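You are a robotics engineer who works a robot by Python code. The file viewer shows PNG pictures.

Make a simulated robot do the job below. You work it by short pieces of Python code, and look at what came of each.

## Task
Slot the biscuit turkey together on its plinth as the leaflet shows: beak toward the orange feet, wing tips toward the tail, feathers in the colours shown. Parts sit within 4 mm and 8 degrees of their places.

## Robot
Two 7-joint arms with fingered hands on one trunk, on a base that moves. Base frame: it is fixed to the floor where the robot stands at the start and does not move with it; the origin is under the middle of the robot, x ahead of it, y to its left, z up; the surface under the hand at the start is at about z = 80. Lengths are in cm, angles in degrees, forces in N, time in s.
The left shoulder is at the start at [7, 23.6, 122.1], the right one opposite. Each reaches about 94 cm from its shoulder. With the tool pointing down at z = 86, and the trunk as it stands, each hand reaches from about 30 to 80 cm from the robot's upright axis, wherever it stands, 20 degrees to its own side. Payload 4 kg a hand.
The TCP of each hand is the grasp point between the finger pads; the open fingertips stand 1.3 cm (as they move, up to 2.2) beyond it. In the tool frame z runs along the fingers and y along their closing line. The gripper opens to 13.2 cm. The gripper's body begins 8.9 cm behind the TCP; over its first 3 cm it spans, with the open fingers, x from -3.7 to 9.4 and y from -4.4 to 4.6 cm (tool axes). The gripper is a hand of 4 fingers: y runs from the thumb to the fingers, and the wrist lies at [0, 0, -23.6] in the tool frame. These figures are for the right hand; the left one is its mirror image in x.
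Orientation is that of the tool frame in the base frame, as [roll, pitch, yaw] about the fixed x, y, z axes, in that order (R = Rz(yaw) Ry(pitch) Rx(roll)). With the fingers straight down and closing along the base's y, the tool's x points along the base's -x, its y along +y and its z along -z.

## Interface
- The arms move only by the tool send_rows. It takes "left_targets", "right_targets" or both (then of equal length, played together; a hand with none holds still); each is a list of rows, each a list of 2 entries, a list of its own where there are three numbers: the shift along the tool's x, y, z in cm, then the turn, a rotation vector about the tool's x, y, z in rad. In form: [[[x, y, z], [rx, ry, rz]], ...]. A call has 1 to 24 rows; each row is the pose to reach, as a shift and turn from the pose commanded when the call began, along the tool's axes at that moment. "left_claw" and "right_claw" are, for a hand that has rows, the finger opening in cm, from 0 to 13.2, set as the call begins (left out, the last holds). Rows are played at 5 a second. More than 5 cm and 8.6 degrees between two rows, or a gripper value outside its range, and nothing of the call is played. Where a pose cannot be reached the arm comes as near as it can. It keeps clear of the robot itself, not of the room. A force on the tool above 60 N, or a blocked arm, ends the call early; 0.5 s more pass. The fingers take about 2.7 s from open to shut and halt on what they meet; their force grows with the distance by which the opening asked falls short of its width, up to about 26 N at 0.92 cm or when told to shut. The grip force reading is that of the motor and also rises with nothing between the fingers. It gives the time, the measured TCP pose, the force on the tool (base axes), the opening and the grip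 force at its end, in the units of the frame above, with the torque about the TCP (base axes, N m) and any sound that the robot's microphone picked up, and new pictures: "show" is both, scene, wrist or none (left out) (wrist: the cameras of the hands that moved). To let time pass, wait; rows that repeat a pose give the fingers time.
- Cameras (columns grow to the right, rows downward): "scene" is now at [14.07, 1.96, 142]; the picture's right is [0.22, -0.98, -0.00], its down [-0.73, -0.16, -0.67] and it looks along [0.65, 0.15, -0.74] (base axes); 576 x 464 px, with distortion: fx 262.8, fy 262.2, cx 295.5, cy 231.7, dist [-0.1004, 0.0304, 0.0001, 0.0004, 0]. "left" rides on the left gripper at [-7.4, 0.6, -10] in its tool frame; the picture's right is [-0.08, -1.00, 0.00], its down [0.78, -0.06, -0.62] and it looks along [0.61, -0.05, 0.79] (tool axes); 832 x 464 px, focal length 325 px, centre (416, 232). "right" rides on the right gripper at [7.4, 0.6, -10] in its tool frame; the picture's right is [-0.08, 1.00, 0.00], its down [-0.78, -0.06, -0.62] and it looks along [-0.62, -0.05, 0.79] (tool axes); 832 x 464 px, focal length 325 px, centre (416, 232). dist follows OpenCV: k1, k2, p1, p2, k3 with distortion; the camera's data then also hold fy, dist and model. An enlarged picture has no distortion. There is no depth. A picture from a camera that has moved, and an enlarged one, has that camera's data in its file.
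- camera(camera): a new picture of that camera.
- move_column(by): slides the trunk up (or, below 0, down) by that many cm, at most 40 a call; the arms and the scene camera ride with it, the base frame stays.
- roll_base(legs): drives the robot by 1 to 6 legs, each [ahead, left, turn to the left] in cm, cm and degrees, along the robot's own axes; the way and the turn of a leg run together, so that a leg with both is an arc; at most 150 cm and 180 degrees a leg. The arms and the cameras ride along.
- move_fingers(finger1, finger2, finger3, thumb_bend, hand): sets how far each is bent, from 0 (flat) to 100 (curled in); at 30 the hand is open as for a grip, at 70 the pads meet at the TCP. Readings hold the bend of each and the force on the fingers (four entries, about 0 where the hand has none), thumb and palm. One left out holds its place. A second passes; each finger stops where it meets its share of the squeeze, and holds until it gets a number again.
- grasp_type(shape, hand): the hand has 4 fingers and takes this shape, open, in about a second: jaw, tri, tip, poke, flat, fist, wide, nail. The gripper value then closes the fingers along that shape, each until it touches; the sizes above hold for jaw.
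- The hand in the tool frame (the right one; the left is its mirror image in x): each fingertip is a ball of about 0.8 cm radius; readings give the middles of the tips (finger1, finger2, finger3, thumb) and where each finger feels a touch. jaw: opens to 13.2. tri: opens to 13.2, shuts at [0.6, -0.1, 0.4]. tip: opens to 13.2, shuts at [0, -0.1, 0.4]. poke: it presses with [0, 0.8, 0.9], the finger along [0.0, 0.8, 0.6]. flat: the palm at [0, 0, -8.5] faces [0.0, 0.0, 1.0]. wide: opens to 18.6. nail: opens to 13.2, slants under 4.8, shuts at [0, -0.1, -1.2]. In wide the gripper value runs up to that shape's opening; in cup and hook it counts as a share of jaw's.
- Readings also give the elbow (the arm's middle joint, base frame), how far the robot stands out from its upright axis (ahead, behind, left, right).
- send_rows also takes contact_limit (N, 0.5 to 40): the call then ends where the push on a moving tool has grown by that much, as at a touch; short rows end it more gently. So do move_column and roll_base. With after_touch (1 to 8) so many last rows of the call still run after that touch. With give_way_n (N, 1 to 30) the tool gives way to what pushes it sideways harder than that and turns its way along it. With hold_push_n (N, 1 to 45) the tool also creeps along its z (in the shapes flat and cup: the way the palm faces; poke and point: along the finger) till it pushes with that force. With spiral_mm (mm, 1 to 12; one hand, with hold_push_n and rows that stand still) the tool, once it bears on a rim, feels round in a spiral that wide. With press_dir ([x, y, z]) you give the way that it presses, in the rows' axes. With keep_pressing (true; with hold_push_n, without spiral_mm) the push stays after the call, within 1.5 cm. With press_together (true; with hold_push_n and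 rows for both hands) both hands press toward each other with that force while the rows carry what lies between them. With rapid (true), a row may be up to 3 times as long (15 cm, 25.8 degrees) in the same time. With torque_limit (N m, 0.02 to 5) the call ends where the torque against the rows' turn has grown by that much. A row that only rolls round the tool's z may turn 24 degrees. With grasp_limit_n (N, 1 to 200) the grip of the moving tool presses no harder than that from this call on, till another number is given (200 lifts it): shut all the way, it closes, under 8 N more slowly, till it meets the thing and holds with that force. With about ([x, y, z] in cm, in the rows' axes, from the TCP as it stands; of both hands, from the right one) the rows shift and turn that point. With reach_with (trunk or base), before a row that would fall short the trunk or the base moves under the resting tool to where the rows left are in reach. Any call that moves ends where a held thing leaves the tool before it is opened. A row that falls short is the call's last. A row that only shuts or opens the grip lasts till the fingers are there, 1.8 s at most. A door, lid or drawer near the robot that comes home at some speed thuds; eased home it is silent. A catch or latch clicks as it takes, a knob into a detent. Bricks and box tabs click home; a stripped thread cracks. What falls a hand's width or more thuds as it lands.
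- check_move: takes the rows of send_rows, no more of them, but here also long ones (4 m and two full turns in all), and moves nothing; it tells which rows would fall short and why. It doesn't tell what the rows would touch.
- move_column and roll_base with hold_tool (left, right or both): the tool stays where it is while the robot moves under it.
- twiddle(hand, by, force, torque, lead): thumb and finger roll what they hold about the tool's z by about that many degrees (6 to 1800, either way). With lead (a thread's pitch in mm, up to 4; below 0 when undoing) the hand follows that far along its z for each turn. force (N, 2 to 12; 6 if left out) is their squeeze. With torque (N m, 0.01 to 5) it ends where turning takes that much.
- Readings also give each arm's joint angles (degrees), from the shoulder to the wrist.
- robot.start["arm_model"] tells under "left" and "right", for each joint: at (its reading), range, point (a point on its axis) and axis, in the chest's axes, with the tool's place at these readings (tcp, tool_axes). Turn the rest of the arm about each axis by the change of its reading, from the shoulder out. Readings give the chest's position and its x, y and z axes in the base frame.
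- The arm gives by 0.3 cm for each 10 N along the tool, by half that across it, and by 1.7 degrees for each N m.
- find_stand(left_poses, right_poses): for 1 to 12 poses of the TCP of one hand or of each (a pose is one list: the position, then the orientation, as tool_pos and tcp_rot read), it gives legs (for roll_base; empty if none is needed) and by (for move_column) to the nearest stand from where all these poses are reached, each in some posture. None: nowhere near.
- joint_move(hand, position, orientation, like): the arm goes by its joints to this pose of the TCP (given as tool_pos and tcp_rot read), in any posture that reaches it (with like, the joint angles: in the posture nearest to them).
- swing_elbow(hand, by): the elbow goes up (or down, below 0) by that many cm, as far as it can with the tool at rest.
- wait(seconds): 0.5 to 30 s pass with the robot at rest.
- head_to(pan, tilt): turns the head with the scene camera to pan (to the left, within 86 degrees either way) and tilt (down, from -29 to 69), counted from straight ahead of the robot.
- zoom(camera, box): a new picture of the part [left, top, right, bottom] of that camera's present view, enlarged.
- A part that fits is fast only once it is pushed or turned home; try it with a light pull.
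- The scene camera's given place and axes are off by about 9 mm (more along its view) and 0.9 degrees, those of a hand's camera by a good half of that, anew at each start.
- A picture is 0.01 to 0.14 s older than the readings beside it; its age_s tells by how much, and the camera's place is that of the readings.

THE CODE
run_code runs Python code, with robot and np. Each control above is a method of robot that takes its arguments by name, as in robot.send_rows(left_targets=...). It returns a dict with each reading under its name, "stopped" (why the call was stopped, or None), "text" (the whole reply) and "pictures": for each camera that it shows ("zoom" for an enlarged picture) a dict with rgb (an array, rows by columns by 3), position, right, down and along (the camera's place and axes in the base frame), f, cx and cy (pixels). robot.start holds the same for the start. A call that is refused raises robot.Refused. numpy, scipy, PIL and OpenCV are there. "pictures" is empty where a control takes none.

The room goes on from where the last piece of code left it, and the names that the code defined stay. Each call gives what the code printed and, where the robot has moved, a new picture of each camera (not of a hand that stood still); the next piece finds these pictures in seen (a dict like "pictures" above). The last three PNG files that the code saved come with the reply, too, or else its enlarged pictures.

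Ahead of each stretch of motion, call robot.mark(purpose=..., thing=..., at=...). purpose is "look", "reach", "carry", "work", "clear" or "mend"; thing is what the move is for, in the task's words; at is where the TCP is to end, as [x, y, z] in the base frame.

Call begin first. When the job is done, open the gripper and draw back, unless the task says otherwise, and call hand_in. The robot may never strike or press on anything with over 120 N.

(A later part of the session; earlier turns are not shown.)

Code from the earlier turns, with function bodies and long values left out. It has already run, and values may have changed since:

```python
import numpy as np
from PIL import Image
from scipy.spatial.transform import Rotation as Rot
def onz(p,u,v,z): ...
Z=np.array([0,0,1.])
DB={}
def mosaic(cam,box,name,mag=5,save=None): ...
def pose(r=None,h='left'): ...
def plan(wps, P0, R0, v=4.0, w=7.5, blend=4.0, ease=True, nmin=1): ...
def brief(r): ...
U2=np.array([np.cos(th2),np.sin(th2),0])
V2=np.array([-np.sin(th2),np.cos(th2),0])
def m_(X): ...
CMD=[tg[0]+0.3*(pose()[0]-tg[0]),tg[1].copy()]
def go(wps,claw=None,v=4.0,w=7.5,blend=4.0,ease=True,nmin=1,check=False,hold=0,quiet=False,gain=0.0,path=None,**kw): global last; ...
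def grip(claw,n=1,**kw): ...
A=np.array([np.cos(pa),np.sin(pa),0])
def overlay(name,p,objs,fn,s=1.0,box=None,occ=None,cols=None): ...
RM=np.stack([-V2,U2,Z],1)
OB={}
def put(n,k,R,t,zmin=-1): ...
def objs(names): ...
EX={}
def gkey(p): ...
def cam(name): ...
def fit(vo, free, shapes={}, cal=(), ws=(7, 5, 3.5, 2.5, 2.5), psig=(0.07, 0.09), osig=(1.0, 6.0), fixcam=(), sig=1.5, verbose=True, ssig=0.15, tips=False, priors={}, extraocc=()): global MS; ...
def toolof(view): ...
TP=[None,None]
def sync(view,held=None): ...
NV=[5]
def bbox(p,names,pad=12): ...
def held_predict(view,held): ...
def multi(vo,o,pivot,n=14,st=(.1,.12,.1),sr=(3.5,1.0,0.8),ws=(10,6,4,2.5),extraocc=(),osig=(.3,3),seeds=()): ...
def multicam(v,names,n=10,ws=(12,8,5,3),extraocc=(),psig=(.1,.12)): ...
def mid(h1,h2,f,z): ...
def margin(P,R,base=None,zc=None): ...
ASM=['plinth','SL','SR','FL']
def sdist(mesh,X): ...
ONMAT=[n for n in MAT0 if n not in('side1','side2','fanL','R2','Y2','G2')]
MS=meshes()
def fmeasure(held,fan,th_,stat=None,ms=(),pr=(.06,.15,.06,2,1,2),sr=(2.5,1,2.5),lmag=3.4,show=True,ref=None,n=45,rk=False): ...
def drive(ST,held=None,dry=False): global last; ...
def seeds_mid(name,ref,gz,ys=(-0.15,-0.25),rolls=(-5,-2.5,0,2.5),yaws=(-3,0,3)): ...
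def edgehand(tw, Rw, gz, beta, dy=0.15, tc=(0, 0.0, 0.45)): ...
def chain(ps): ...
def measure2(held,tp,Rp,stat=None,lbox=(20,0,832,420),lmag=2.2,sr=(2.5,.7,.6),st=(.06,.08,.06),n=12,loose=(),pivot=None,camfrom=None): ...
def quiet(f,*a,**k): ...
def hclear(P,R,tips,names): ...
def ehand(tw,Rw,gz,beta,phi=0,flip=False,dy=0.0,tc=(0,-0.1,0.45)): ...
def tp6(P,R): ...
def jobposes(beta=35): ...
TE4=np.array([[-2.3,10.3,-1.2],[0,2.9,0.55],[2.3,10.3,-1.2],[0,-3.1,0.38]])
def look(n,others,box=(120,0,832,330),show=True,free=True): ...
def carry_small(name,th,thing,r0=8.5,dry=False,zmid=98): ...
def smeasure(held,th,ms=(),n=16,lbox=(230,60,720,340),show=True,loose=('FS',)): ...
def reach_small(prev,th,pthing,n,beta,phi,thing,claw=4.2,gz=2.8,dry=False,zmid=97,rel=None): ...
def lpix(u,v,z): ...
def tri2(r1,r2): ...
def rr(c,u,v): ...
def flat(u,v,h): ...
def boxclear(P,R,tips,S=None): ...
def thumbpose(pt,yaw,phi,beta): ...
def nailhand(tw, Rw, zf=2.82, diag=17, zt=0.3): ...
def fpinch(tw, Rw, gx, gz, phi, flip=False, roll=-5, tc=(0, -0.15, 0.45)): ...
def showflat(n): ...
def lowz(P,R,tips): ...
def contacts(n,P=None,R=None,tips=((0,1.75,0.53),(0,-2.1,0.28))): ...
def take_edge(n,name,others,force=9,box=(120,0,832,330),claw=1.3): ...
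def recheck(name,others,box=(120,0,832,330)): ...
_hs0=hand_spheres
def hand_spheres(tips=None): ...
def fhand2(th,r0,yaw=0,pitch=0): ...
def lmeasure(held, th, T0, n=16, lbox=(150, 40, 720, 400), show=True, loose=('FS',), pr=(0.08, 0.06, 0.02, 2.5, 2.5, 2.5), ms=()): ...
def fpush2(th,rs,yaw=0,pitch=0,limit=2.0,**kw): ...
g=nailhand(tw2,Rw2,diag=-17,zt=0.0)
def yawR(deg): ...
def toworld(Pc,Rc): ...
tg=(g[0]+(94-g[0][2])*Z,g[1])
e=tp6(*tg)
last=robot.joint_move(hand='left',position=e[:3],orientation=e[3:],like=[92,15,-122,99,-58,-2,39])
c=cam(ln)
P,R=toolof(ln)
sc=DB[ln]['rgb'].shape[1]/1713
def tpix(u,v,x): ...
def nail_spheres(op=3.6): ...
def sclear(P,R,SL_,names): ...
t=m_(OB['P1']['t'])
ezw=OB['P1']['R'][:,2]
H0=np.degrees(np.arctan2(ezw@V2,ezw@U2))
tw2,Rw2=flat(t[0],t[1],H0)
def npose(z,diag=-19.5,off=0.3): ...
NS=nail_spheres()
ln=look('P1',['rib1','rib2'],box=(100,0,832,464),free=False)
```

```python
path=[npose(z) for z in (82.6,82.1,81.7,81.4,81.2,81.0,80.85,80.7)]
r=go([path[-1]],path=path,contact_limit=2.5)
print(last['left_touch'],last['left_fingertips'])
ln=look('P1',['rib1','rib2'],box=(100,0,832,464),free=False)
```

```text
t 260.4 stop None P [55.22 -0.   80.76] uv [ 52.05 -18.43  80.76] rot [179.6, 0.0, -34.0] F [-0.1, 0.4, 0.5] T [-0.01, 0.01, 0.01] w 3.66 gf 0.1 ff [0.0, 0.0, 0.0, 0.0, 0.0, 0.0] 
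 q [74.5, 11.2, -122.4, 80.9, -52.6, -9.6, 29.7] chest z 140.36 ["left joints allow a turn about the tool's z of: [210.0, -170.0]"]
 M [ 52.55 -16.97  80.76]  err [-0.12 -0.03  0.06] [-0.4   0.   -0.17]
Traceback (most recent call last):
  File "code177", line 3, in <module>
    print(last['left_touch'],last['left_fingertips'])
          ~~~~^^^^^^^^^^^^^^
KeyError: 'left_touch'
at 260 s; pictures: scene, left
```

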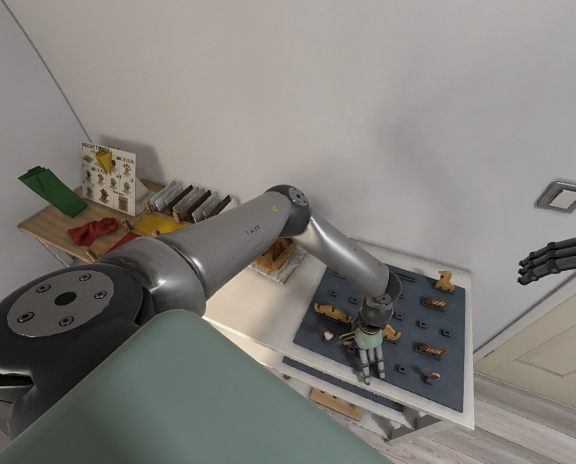

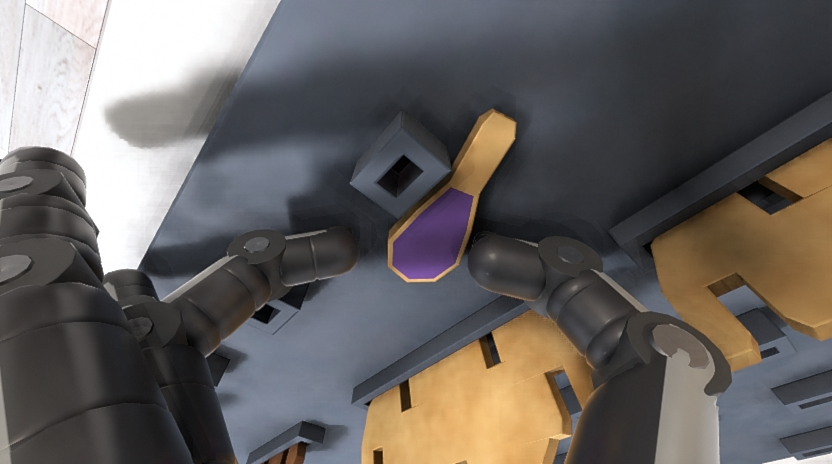

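```python
ln=look('P1',['rib1','rib2'],box=(100,0,832,464),free=False)
print(m_(CMD[0]),last['left_fingertips'],last['left_finger forces'])
z=robot.zoom(camera='left',box=[290,170,560,320])['pictures']['zoom'];Image.fromarray(z['rgb']).resize((1620,900),Image.LANCZOS).save('b.png')
```

```text
cam l85 [ 0.13  0.   -0.05  0.31 -0.05 -0.06] [370, 370, 369, 369, 369]
vision tool - CMD [-0.03 -0.01 -0.02] [0.06 0.21 0.06]  - reading [ 0.08  0.06 -0.08] [ 0.39 -0.01 -0.1 ]
tips in part [[2.83, -0.36, 3.84], [-2.25, -0.48, 2.06]]
P1 [ 52.09 -14.02  81.38] [-77.03  55.52 -55.52]
[ 52.64 -16.94  80.68] [[-2.28, 10.16, -1.21], [0.03, 2.59, -1.06], [2.31, 10.22, -1.27], [0.05, -2.8, -1.18]] [0.0, 0.0, 0.0, 0.0, 0.0, 0.0]
at 260 s; pictures: a.png, b.png
```

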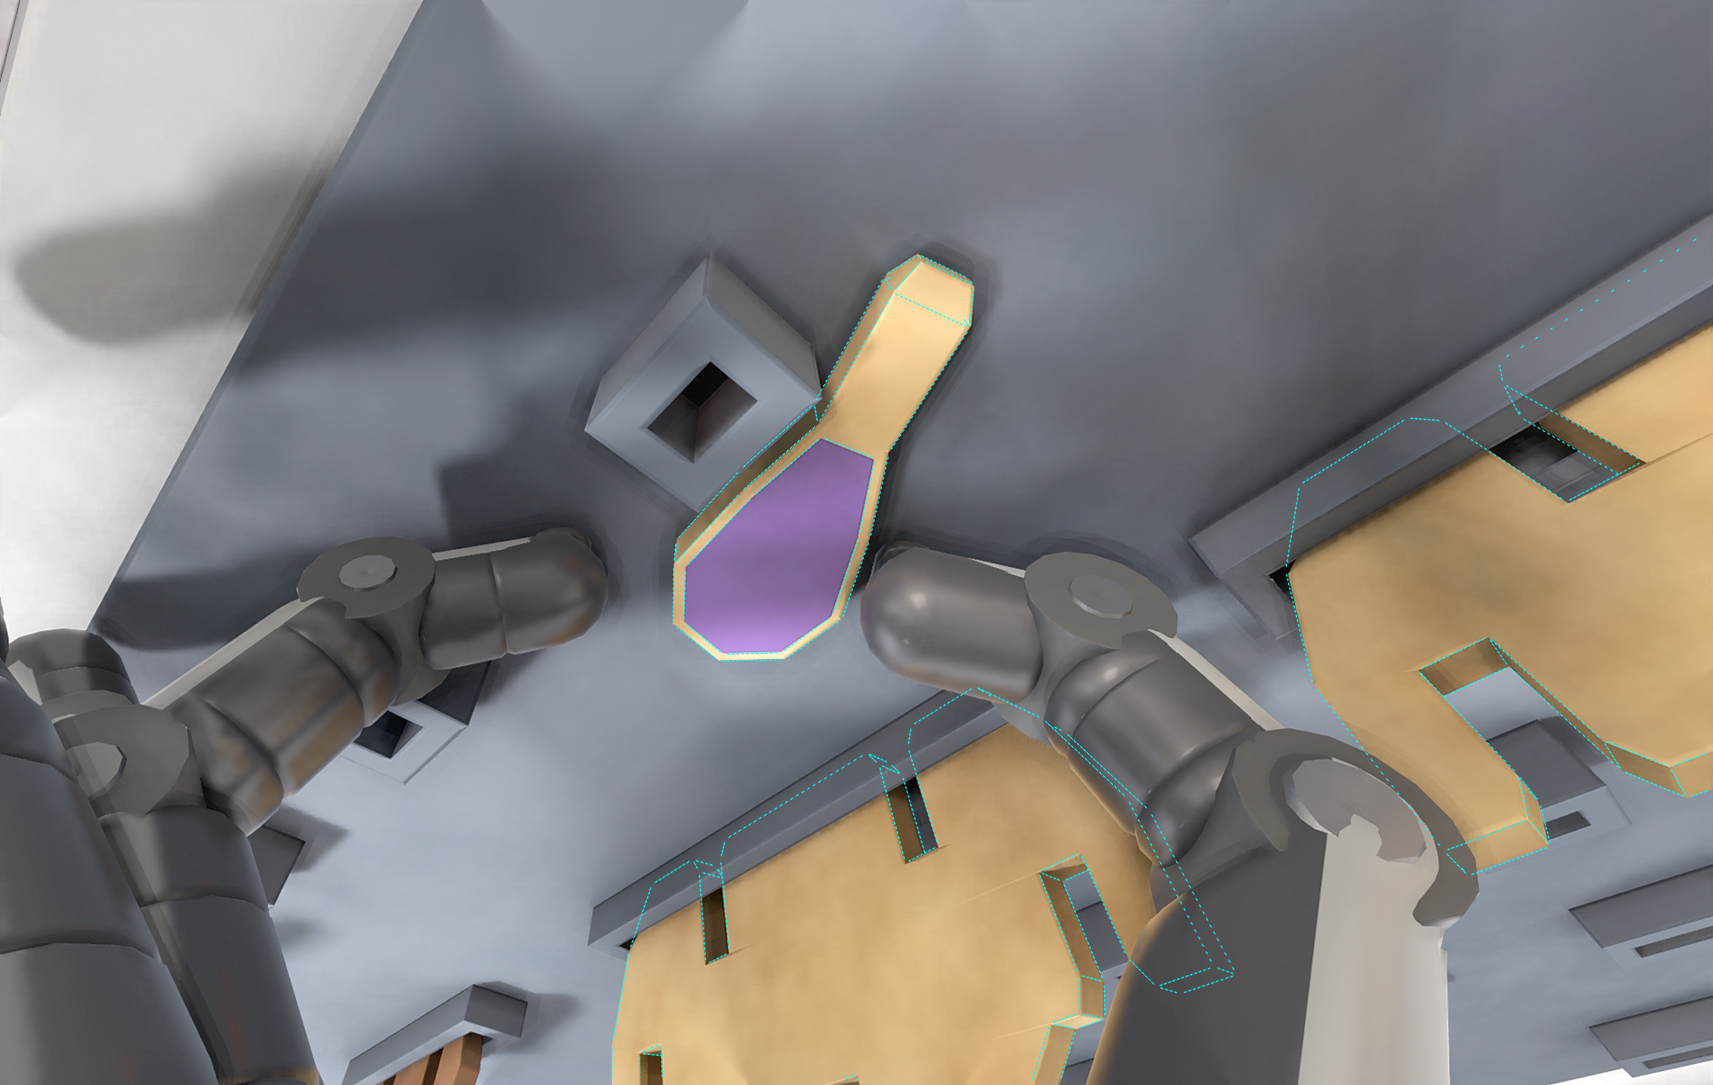

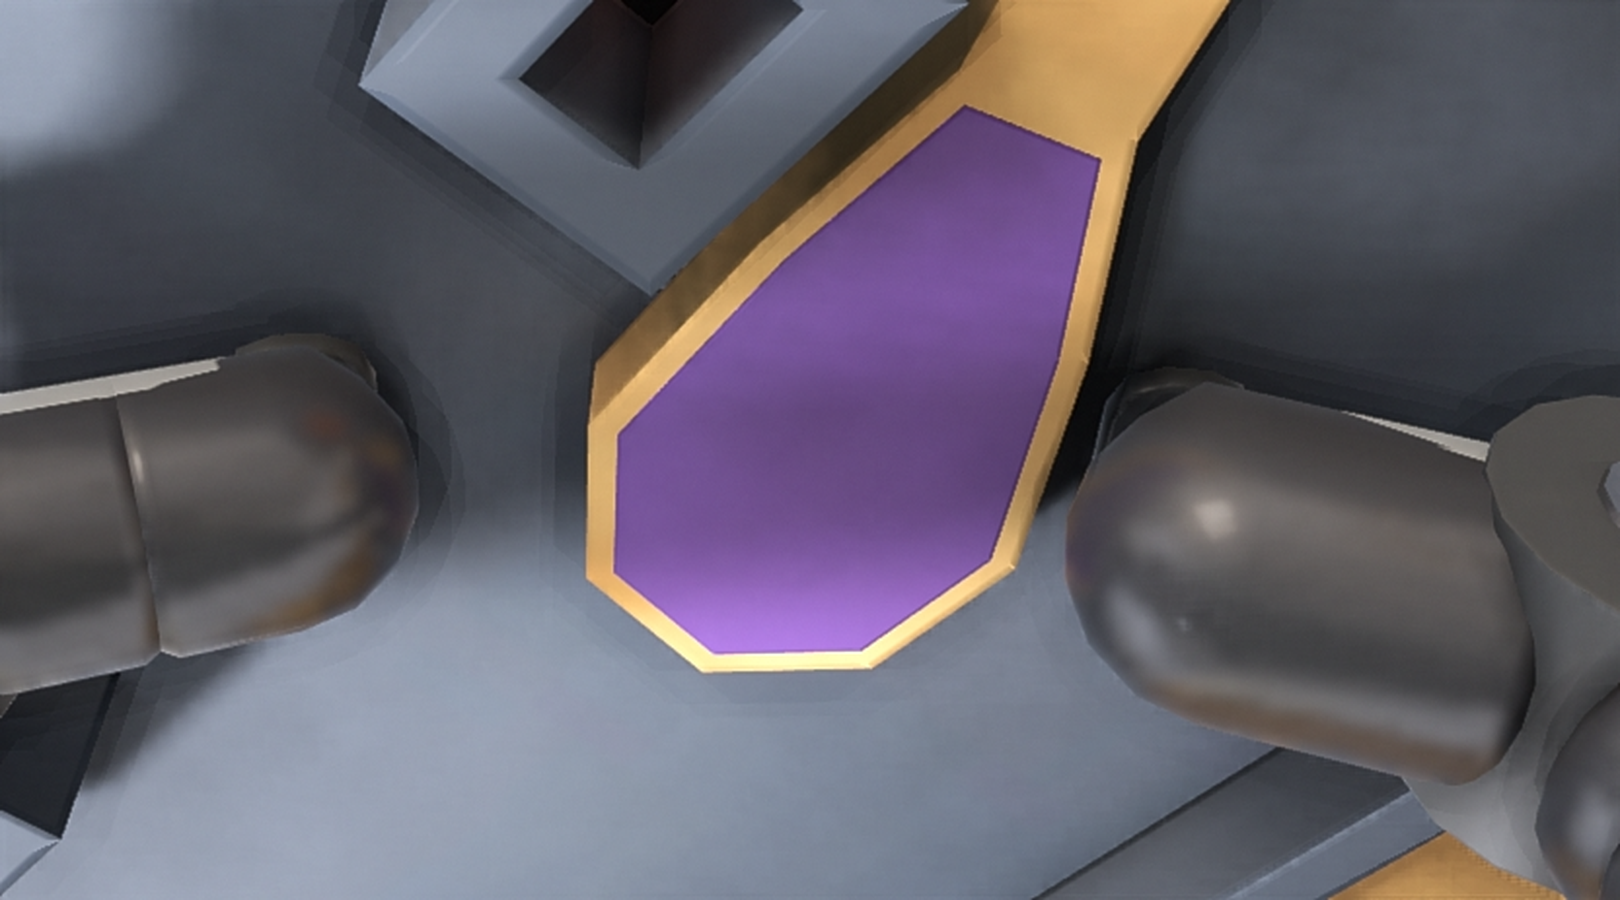

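```python
P,R=CMD
path=[(P-z_*Z,R) for z_ in (0.12,0.24,0.36,0.48,0.6,0.72)]
r=go([path[-1]],path=path,contact_limit=2.5)
print(last.get('left_touch'),last['left_fingertips'])
ln=look('P1',['rib1','rib2'],box=(100,0,832,464),free=False,show=False);print(m_(CMD[0]))
```

```text
t 261.4 stop stopped in row 3 (left hand): the force on the tool changed by as much as was asked; the commanded pose now lies on the row's line, as far along as the tool got P [55.05 -0.18 80.68] uv [ 51.83 -18.55  80.68] rot [179.6, 0.0, -34.0] F [-0.5, -0.2, -0.2] T [0.02, 0.0, 0.0] w 3.65 gf 0.1 ff [0.0, 0.0, 0.0, 0.0, 0.1, 0.0] 
 q [74.4, 11.2, -122.4, 80.8, -52.6, -9.7, 29.7] chest z 140.36 ["left joints allow a turn about the tool's z of: [210.0, -180.0]", "stopped in row 3 (left hand): the force on the tool changed by as much as was asked; the commanded pose now lies on the row's line, as far along as the tool got"]
 M [ 52.33 -17.09  80.68]  err [-0.31 -0.15  0.72] [-0.33  0.21 -0.1 ]
None [[-2.28, 10.16, -1.21], [0.03, 2.59, -1.06], [2.31, 10.22, -1.27], [0.05, -2.8, -1.18]]
cam l86 [ 0.18 -0.   -0.03  0.47  0.02  0.05] [221, 112, 70, 67, 54]
vision tool - CMD [ 0.22  0.19 -0.07] [ 0.55 -0.03  0.07]  - reading [ 0.22  0.19 -0.07] [ 0.55 -0.03  0.07]
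tips in part [[2.89, -0.29, 3.88], [-2.19, -0.42, 2.08]]
P1 [ 52.09 -14.02  81.38] [-77.03  55.52 -55.52]
[ 52.6  -16.98  80.61]
at 261 s; pictures: scene, z.png
```

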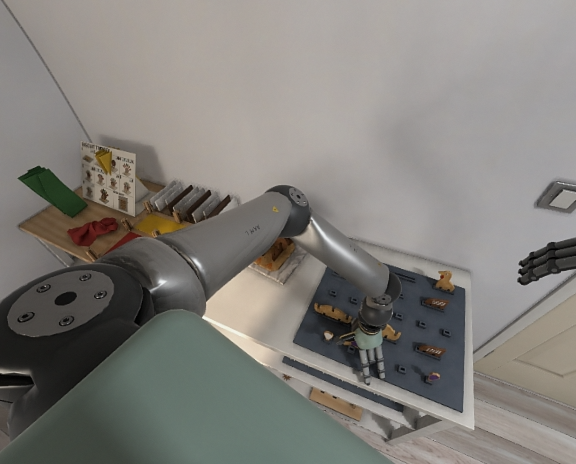

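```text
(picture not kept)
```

```python
r=grip(3.6,n=6,hold_push_n=3) if False else go([],path=[tuple(CMD)]*6,hold_push_n=3)
print(last.get('left_touch'),last['left_fingertips'],last['text'][-300:])
```

```text
t 262.8 stop None P [55.09 -0.04 80.7 ] uv [ 51.92 -18.43  80.7 ] rot [179.7, 0.0, -34.0] F [0.4, 1.4, 3.7] T [0.03, -0.01, 0.05] w 3.65 gf 0.0 ff [0.1, 1.4, 0.0, 0.0, 2.0, 0.0] 
 q [74.3, 11.1, -122.4, 80.5, -52.6, -9.7, 29.5] chest z 140.36 ["left joints allow a turn about the tool's z of: [210.0, -180.0]"]
 M [ 52.41 -16.97  80.7 ]  err [0. 0. 0.] [0. 0. 0.]
[None, [0.01, 2.17, -0.24], None, [0.02, -2.76, -0.27]] [[-2.28, 10.16, -1.21], [0.03, 2.59, -1.06], [2.31, 10.22, -1.27], [0.07, -2.63, -1.3]] of: [210.0, -180.0]
trunk travel left (down, up): [-88.4, 5.6]
robot x, y, heading: [9.98, -11.57, 7.1]
stands out: [62.4, 28.8, 35.6, 48.2]
chest position: [10.27, -11.89, 140.36]
chest axes: [[0.9923, 0.1238, -0.0037], [-0.1238, 0.9923, 0.0006], [0.0038, -0.0001, 1.0]]
head pan, tilt: [35.0, 45.0]
at 263 s; pictures: scene
```

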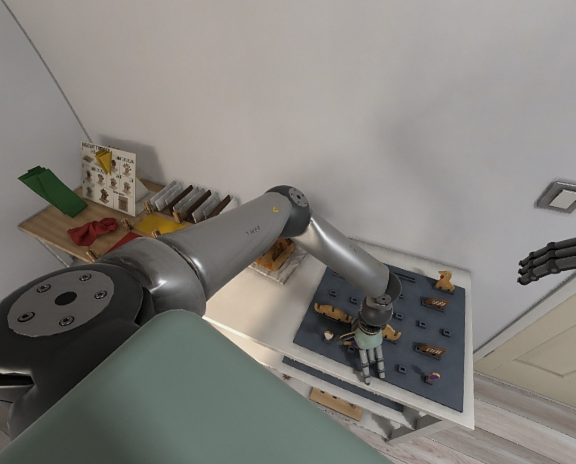

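```python
r=go([],path=[tuple(CMD)]*2,claw=0,grasp_limit_n=6,hold_push_n=3)
print(last.get('left_touch'),last['left_fingertips'],last['left_bend'])
z=robot.zoom(camera='left',box=[290,90,560,320])['pictures']['zoom'];Image.fromarray(z['rgb']).save('b.png')
```

```text
t 263.7 stop None P [55.1  -0.   80.71] uv [ 51.94 -18.39  80.71] rot [179.7, 0.0, -34.0] F [1.0, 0.0, 2.3] T [0.02, 0.0, -0.02] w 2.3 gf 4.1 ff [0.0, 2.0, 0.0, 0.0, 3.2, 0.0] 
 q [74.4, 11.2, -122.4, 80.8, -52.6, -9.9, 29.6] chest z 140.36 ["left joints allow a turn about the tool's z of: [210.0, -180.0]"]
 M [ 52.43 -16.94  80.71]  err [0. 0. 0.] [0. 0. 0.]
[None, [-0.03, 1.29, -0.73], None, [-0.09, -1.89, -0.67]] [[-2.28, 10.16, -1.21], [-0.03, 1.75, -1.07], [2.31, 10.22, -1.27], [-0.01, -2.21, -1.26]] [2.0, 70.0, 1.0, 51.0]
at 264 s; pictures: scene, left, b.png
```

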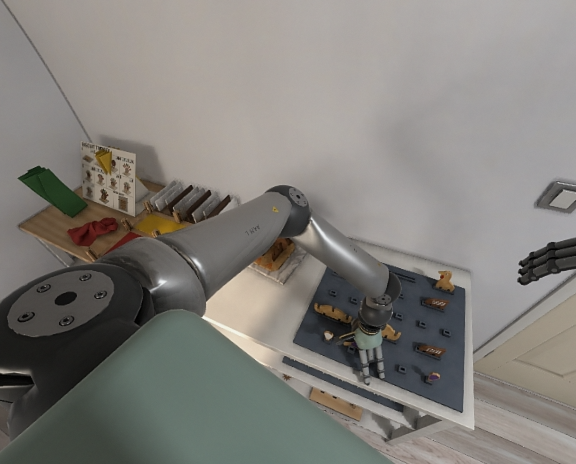

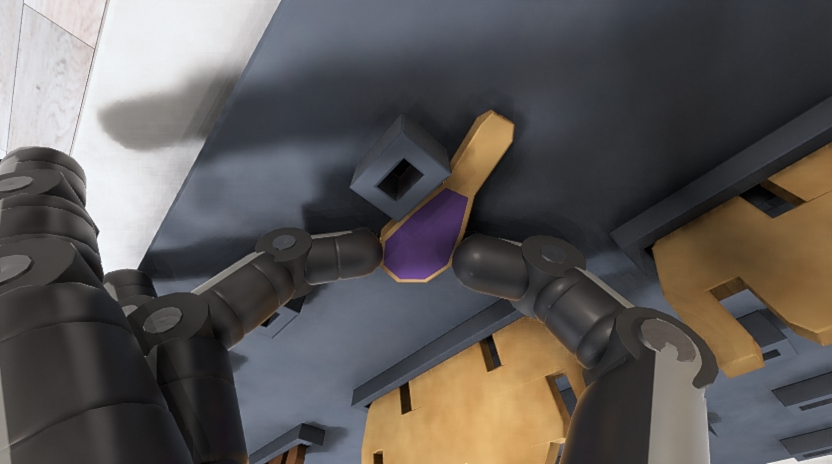

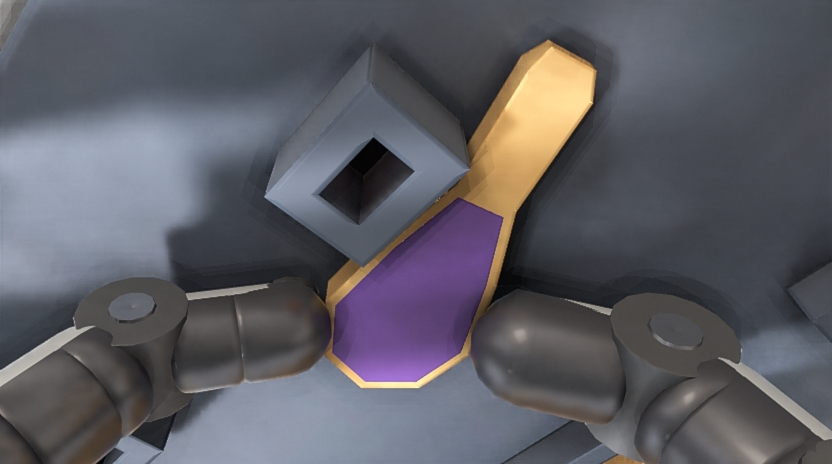

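```python
P,R=CMD
path=[(P+z_*Z+min(z_,0.8)*0.1*U2,R) for z_ in (0.2,0.7,1.5,2.2)]
r=go([path[-1]],path=path)
print(last.get('left_touch'),last['left_fingertips'],last['left_bend'])
name='S_P1';NV[0]+=1;ln='l%d'%NV[0];mosaic('left',[200,40,832,464],ln,2.6);EX[gkey(DB[ln])]=np.array([0.13,0,-0.05,0.3,-0.05,-0.06])*0
multicam(ln,['rib1','rib2'],n=10);sync(ln)
put(name,'fS',Rw2,tw2+2.2*Z+0.25*R[:,1])
multi({ln:[name]},name,[0,0,2.8],n=24,st=(.1,.1,.1),sr=(3,3,3),osig=(.3,5));sync(ln,name)
contacts(name,tips=np.array(last['left_fingertips'])[[1,3]]);print(np.round(TP[1],3))
b=bbox(cam(ln),[name],150);overlay(ln,cam(ln),objs([name]),'a.png',1.3,b)
```

```text
t 265.0 stop None P [55.17  0.01 82.8 ] uv [ 52.01 -18.41  82.8 ] rot [179.6, 0.0, -34.0] F [0.1, 0.5, 0.1] T [0.02, 0.01, -0.01] w 1.88 gf 6.1 ff [0.1, 4.9, 0.1, 0.0, 5.1, 0.1] 
 q [76.4, 12.5, -121.1, 84.0, -54.6, -9.8, 31.1] chest z 140.36 ["left joints allow a turn about the tool's z of: [220.0, -160.0]"]
 M [ 52.5  -16.95  82.8 ]  err [-0.01 -0.01 -0.11] [-0.1  0.  -0. ]
[None, [-0.19, 1.13, -0.67], None, [-0.5, -1.64, -0.35]] [[-2.33, 8.12, 0.33], [0.05, 1.55, -1.11], [2.32, 9.07, -0.21], [-0.01, -2.21, -1.26]] [23.0, 71.0, 13.0, 52.0]
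cam l87 [ 0.05 -0.15 -0.07  0.44 -0.31 -0.11] [332, 331, 326, 309, 182]
vision tool - CMD [ 0.17  0.03 -0.29] [ 0.38 -0.28 -0.06]  - reading [ 0.18  0.05 -0.18] [ 0.46 -0.33 -0.06]
multi S_P1 [(141, np.float64(0.0)), (139, np.float64(0.01)), (138, np.float64(0.01)), (131, np.float64(0.02)), (91, np.float64(0.18)), (85, np.float64(0.11))]
vision tool - CMD [0. 0. 0.] [0. 0. 0.]  - reading [ 0.18  0.05 -0.18] [ 0.46 -0.33 -0.06]
in tool [-2.77 -1.11 -0.63] up [ 0.94  0.34 -0.04] x [-0.34  0.93 -0.16]
closed tips [[1.58, -0.09, 3.57], [-1.86, -0.85, 2.25]] contact heights (corner at 2.82) [3.32 2.42] slant 21.0
[[-0.34 -0.02  0.94]
 [ 0.93  0.16  0.34]
 [-0.16  0.99 -0.04]]
at 265 s; pictures: scene, left, a.png
```

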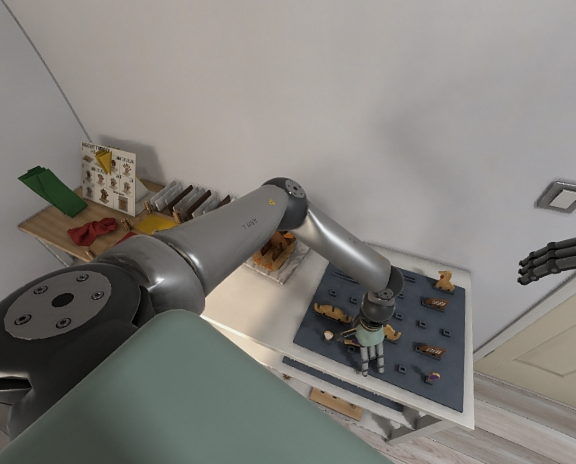

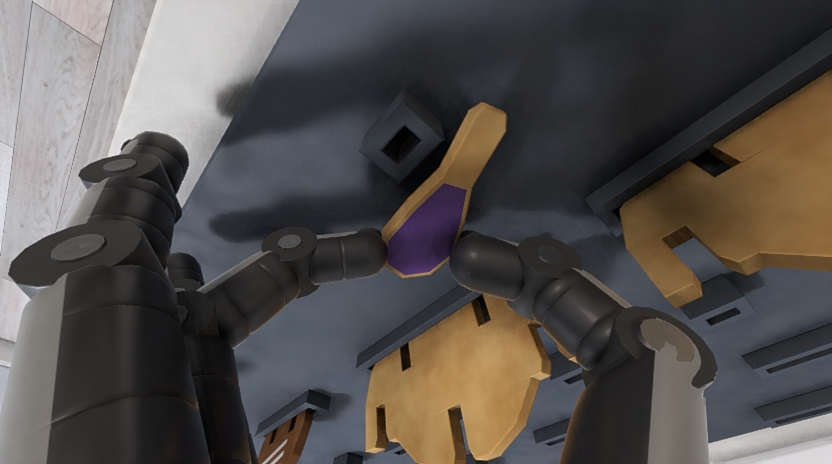

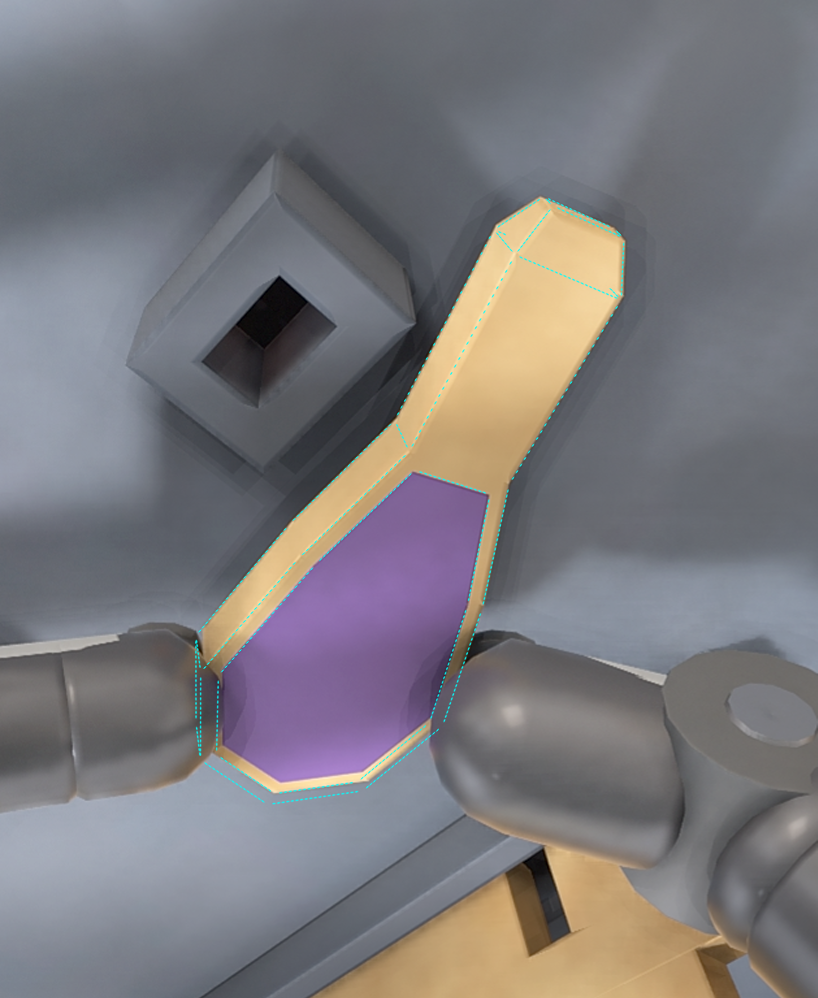

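```python
z0=robot.zoom(camera='left',box=[340,90,540,300])['pictures']['zoom']['rgb']
last=robot.wait(seconds=1.5);print(last.get('left_touch'),last['left_fingertips'],last['left_finger forces'],last['left_gripper_width'])
z1=robot.zoom(camera='left',box=[340,90,540,300])['pictures']['zoom']['rgb']
print(z0.shape)
Image.fromarray(np.hstack([z0,z1])).save('b.png')
NV[0]+=1;ln='l%d'%NV[0];mosaic('left',[320,70,560,320],ln,5);EX[gkey(DB[ln])]=EX[gkey(DB['l87'])].copy();held_predict(ln,name)
multi({ln:[name]},name,[0,0,2.8],n=40,st=(.06,.1,.06),sr=(4,2,4),osig=(.3,6),ws=(16,10,6,4));sync(ln,name)
contacts(name,tips=np.array(last['left_fingertips'])[[1,3]]);print(np.round(TP[1],3))
overlay(ln,cam(ln),objs([name]),'a.png',0.9)
```

```text
[None, [-0.18, 1.05, -0.64], None, [-0.61, -1.62, -0.34]] [[-2.34, 7.92, 0.28], [0.05, 1.55, -1.11], [2.32, 9.07, -0.21], [-0.01, -2.21, -1.26]] [0.0, 4.9, 0.1, 0.0, 5.1, 0.0] 1.88
(464, 832, 3)
multi S_P1 [(214, np.float64(0.0)), (211, np.float64(0.02)), (210, np.float64(0.01)), (210, np.float64(0.01)), (210, np.float64(0.01)), (210, np.float64(0.01))]
vision tool - CMD [0.03 0.01 0.04] [ 0.02  0.03 -0.03]  - reading [ 0.18  0.04 -0.17] [ 0.48 -0.3  -0.09]
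in tool [-2.76 -1.12 -0.6 ] up [0.95 0.32 0.  ] x [-0.32  0.94 -0.15]
closed tips [[1.68, -0.27, 3.52], [-1.8, -0.95, 2.25]] contact heights (corner at 2.82) [3.28 2.42] slant 20.1
[[-0.32 -0.05  0.95]
 [ 0.94  0.14  0.32]
 [-0.15  0.99  0.  ]]
at 267 s; pictures: scene, b.png, a.png
```

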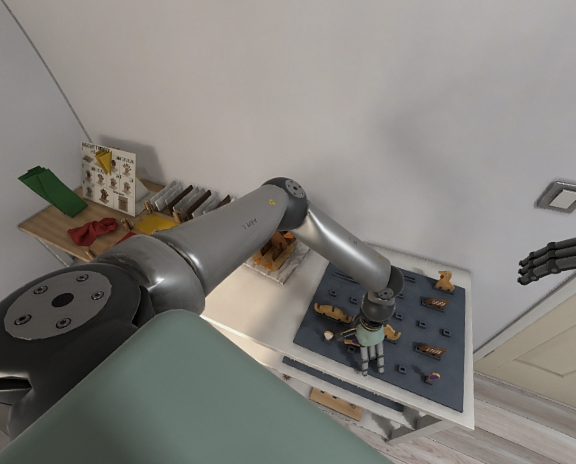

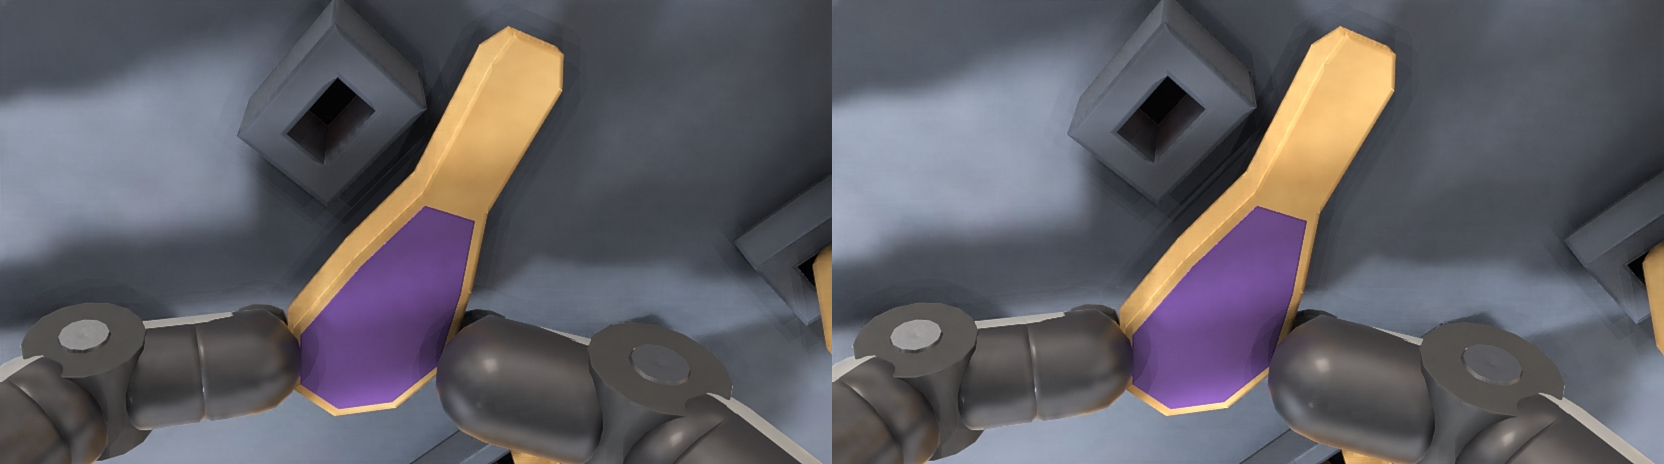

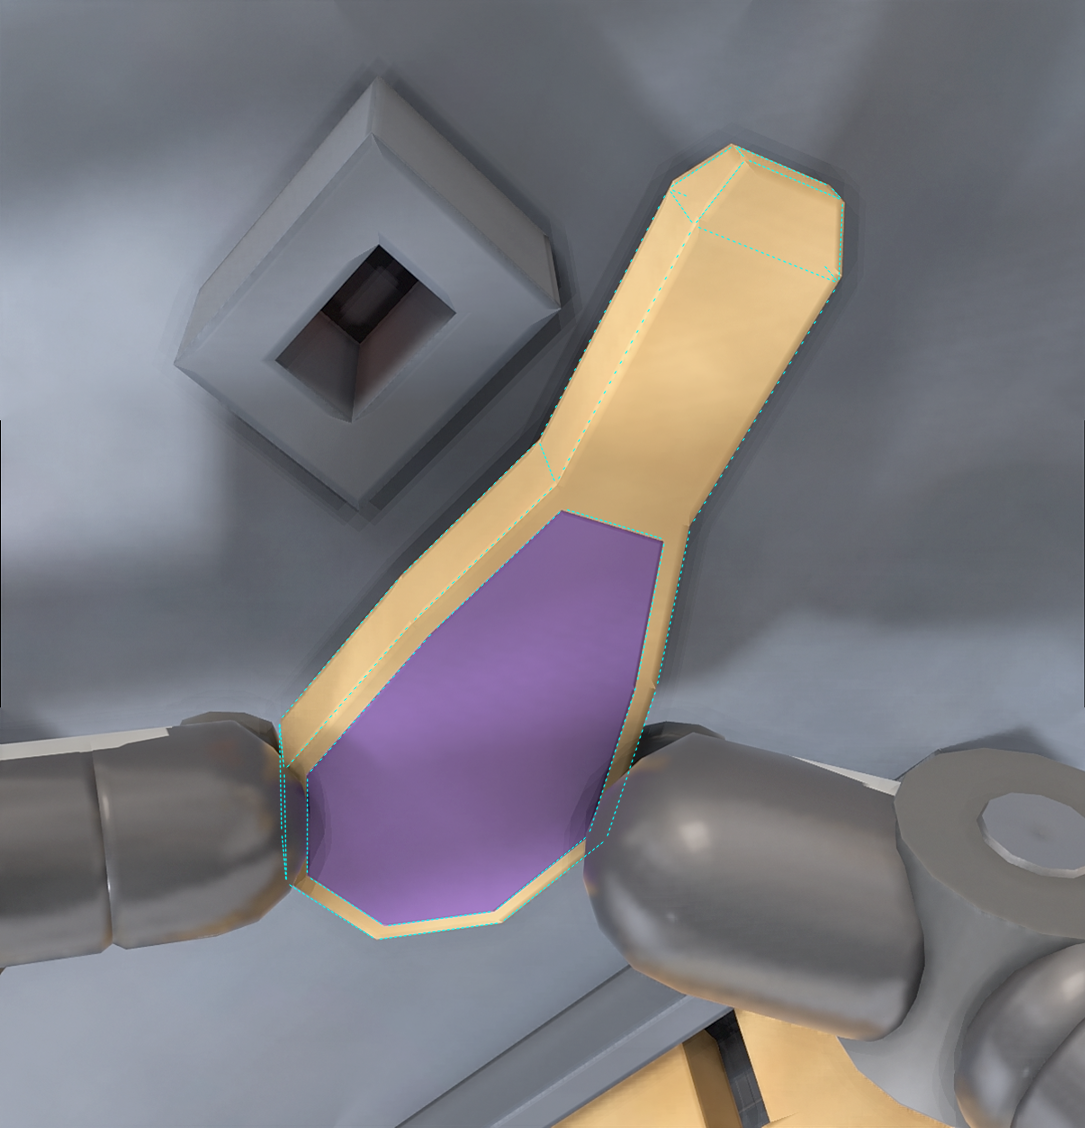

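```python
ONMAT.remove('P1')
for k in ('R','t'): OB['S_O2'][k]=OB['xO-'][k].copy()
def nail_held(spare=None,dop=0):
    tips=np.array(last['left_fingertips']);S=[];L=[]
    f,t=tips[1]+[0,dop,0],tips[3]-[0,dop,0]
    for nm,pts,rs in (('f2',[f,f+[0,2.0,-1.0],(0,5.2,-4.9),(0,3.3,-9.3)],(0.85,1.0,1.1,1.1)),('th',[t,t+[0,-2.0,-0.72],(0,-5.7,-4.9),(0,-3.3,-9.3)],(0.92,1.05,1.2,1.2))):
        pts=np.array(pts,float)
        for k in range(3):
            for g_ in np.linspace(0,1,6,endpoint=False): S.append(np.r_[pts[k]+(pts[k+1]-pts[k])*g_,rs[k] if g_==0 else min(rs[k],rs[k+1])-0.03*(k>0)]);L.append('%s.%d'%(nm,k))
    for sx in (-.4,.4):
        S.append(np.r_[f+[sx,-0.3,0.7],0.2]);L.append('nail2');S.append(np.r_[t+[sx,0.2,0.8],0.2]);L.append('nail4')
    tp_=tips.copy()
    if spare is not None: tp_[0]=(-2.3,)+spare;tp_[2]=(2.3,)+spare
    S0,L0=hand_spheres(tp_);m=[i for i,l in enumerate(L0) if l in('palm','cam','box','nail1','nail3') or l[:2] in('f1','f3')]
    return np.vstack([S,S0[m]]),L+[L0[i] for i in m]
for sp in (None,(7.8,0.3),(10.3,-1.2)):
    NH=nail_held(sp);print('spare',sp)
    for yaw in (0,-4):
        for r0 in (8.8,7,6.3,5.85): print('  ',yaw,r0,sclear(*fhand2(-24,r0,yaw,0),NH,ASM))
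h=fhand2(-24,8.8);print(m_(h[0]),np.round(RM.T@h[1],2),margin(*h))
```

```text
spare None
   0 8.8 [(-0.29, 'F_R2', 'f1.0'), (1.88, 'F_Y2', 'nail2'), (2.23, 'F_G2', 'nail4'), (2.54, 'S_O2', 'f2.0')]
   0 7 [(-0.61, 'F_R2', 'f1.0'), (0.88, 'S_O2', 'f2.0'), (1.46, 'SR', 'cam'), (1.86, 'F_Y2', 'nail2')]
   0 6.3 [(-0.61, 'F_R2', 'f1.0'), (0.26, 'S_O2', 'f2.0'), (1.22, 'SR', 'cam'), (1.85, 'F_Y2', 'nail2')]
   0 5.85 [(-0.61, 'F_R2', 'f1.0'), (-0.07, 'S_O2', 'f2.0'), (1.09, 'SR', 'cam'), (1.83, 'FS', 'th.0')]
   -4 8.8 [(0.12, 'F_R2', 'f1.0'), (1.98, 'F_Y2', 'nail2'), (2.12, 'F_G2', 'nail4'), (2.44, 'SR', 'cam')]
   -4 7 [(-0.06, 'F_R2', 'nail1'), (0.95, 'S_O2', 'f2.0'), (1.32, 'SR', 'cam'), (1.96, 'F_Y2', 'nail2')]
   -4 6.3 [(-0.04, 'F_R2', 'nail1'), (0.38, 'S_O2', 'f2.0'), (1.07, 'SR', 'cam'), (1.95, 'F_Y2', 'nail2')]
   -4 5.85 [(-0.04, 'F_R2', 'nail1'), (0.1, 'S_O2', 'f2.0'), (0.97, 'SR', 'cam'), (1.84, 'FS', 'th.0')]
spare (7.8, 0.3)
   0 8.8 [(-0.32, 'F_R2', 'f1.0'), (1.88, 'F_Y2', 'nail2'), (2.23, 'F_G2', 'nail4'), (2.54, 'S_O2', 'f2.0')]
   0 7 [(-0.61, 'F_R2', 'f1.0'), (0.88, 'S_O2', 'f2.0'), (1.46, 'SR', 'cam'), (1.86, 'F_Y2', 'nail2')]
   0 6.3 [(-0.61, 'F_R2', 'f1.0'), (0.26, 'S_O2', 'f2.0'), (1.22, 'SR', 'cam'), (1.68, 'F_Y2', 'f3.0')]
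   0 5.85 [(-0.61, 'F_R2', 'f1.0'), (-0.07, 'S_O2', 'f2.0'), (1.09, 'SR', 'cam'), (1.55, 'F_Y2', 'f3.0')]
   -4 8.8 [(0.1, 'F_R2', 'f1.0'), (1.98, 'F_Y2', 'nail2'), (2.12, 'F_G2', 'nail4'), (2.44, 'SR', 'cam')]
   -4 7 [(-0.08, 'F_R2', 'nail1'), (0.95, 'S_O2', 'f2.0'), (1.32, 'SR', 'cam'), (1.96, 'F_Y2', 'nail2')]
   -4 6.3 [(-0.06, 'F_R2', 'nail1'), (0.38, 'S_O2', 'f2.0'), (1.07, 'SR', 'cam'), (1.93, 'F_Y2', 'f3.0')]
   -4 5.85 [(-0.06, 'F_R2', 'nail1'), (0.1, 'S_O2', 'f2.0'), (0.97, 'SR', 'cam'), (1.81, 'F_Y2', 'f3.0')]
spare (10.3, -1.2)
   0 8.8 [(1.88, 'F_Y2', 'nail2'), (2.02, 'F_R2', 'f1.0'), (2.23, 'F_G2', 'nail4'), (2.54, 'S_O2', 'f2.0')]
   0 7 [(0.88, 'S_O2', 'f2.0'), (1.41, 'F_R2', 'f1.0'), (1.46, 'SR', 'cam'), (1.86, 'F_Y2', 'nail2')]
   0 6.3 [(0.26, 'S_O2', 'f2.0'), (1.22, 'SR', 'cam'), (1.24, 'F_R2', 'f1.0'), (1.85, 'F_Y2', 'nail2')]
   0 5.85 [(-0.07, 'S_O2', 'f2.0'), (1.09, 'SR', 'cam'), (1.25, 'F_R2', 'f1.0'), (1.83, 'FS', 'th.0')]
   -4 8.8 [(1.98, 'F_Y2', 'nail2'), (2.12, 'F_G2', 'nail4'), (2.44, 'SR', 'cam'), (2.47, 'F_R2', 'f1.0')]
   -4 7 [(0.95, 'S_O2', 'f2.0'), (1.32, 'SR', 'cam'), (1.95, 'F_R2', 'f1.0'), (1.96, 'F_Y2', 'nail2')]
   -4 6.3 [(0.38, 'S_O2', 'f2.0'), (1.07, 'SR', 'cam'), (1.82, 'F_R2', 'f1.0'), (1.95, 'F_Y2', 'nail2')]
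   -4 5.85 [(0.1, 'S_O2', 'f2.0'), (0.97, 'SR', 'cam'), (1.82, 'F_R2', 'f1.0'), (1.84, 'FS', 'th.0')]
[77.38 18.97 98.23] [[ 0.09  1.   -0.01]
 [-0.06  0.02  1.  ]
 [ 0.99 -0.09  0.06]] 6
at 267 s; pictures: none, as the robot has not moved
```

```python
last=robot.move_fingers(hand='left',finger1=0,finger3=0);brief(last)
print(last.get('left_touch'),last['left_fingertips'],last['left_bend'],last.get('left_shape'))
z2=robot.zoom(camera='left',box=[340,90,540,300])['pictures']['zoom']['rgb']
Image.fromarray(np.hstack([z1,z2])).save('b.png')
```

```text
t 267.5 stop None P [55.2   0.03 82.83] uv [ 52.04 -18.4   82.83] rot [179.6, 0.0, -34.0] F [-0.7, 0.2, 0.3] T [0.0, 0.0, 0.02] w 9.92 gf 5.0 ff [0.1, 5.0, 0.0, 0.0, 5.1, 0.0] 
 q [76.5, 12.5, -121.1, 84.0, -54.7, -9.7, 31.0] chest z 140.36 []
[None, [-0.17, 1.09, -0.58], None, [-0.47, -1.58, -0.27]] [[-2.31, 8.96, -0.27], [0.05, 1.55, -1.11], [2.32, 9.07, -0.21], [-0.01, -2.21, -1.26]] [15.0, 71.0, 13.0, 52.0] fingers
at 268 s; pictures: scene, left, b.png
```

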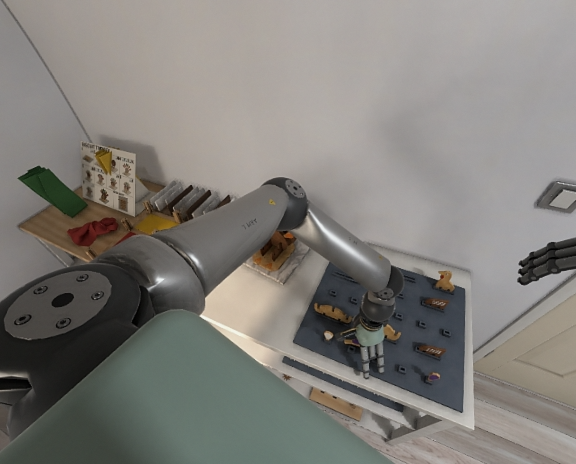

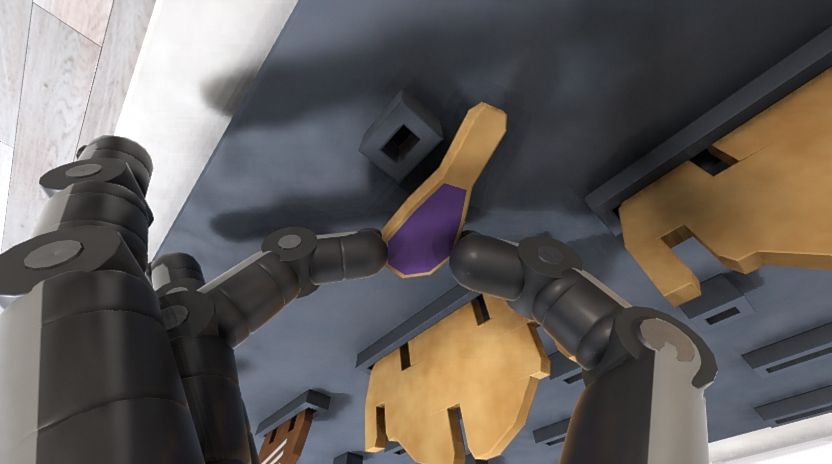

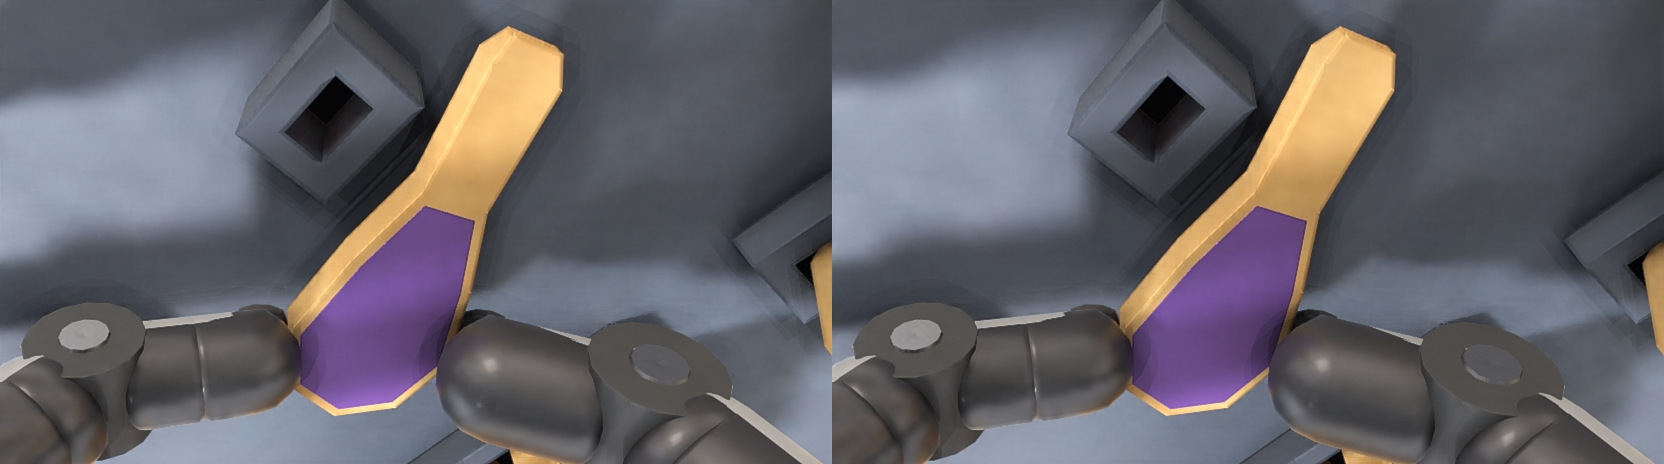

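```python
P,R=CMD
up=(P+8*Z,R);hv=fhand2(-24,8.8,-4,0);ab=(hv[0]-6*A+1.0*Z,hv[1])
ins=[fhand2(-24,r0,-3,0) for r0 in (8,7,5.8)]
print(np.degrees(Rot.from_matrix(R.T@hv[1]).magnitude()))
for nm,wps in (('direct',[up,mid(up,ab,0.5,98),ab,hv]),):
    path=plan(wps,*CMD,3.6,7.0,3);print(nm,len(path));print(chain(path[::2]+ins));print(np.round([m_(p[0]) for p in path],1).tolist())
for zc in (140,134,128,122,116): print(zc,[margin(*h,zc=zc) for h in (ab,hv,ins[-1])])
```

```text
99.63009863198458
direct 20
every row is in reach
[[52.7, -17.0, 83.9], [52.7, -17.0, 86.8], [53.1, -16.3, 90.2], [54.0, -14.4, 91.7], [55.3, -11.9, 92.7], [56.6, -9.4, 93.7], [57.9, -6.9, 94.7], [59.2, -4.4, 95.7], [60.4, -1.8, 96.7], [61.7, 0.7, 97.6], [63.0, 3.2, 98.1], [64.3, 5.7, 98.3], [65.6, 8.2, 98.5], [66.9, 10.7, 98.6], [68.1, 13.2, 98.8], [69.4, 15.8, 99.0], [70.8, 18.1, 99.1], [73.3, 19.4, 98.9], [76.1, 19.1, 98.4], [77.4, 18.9, 98.2]]
140 [3, 10, 10]
134 [6, 15, 15]
128 [10, 15, 15]
122 [15, 15, 15]
116 [15, 15, 15]
at 268 s; pictures: scene
```

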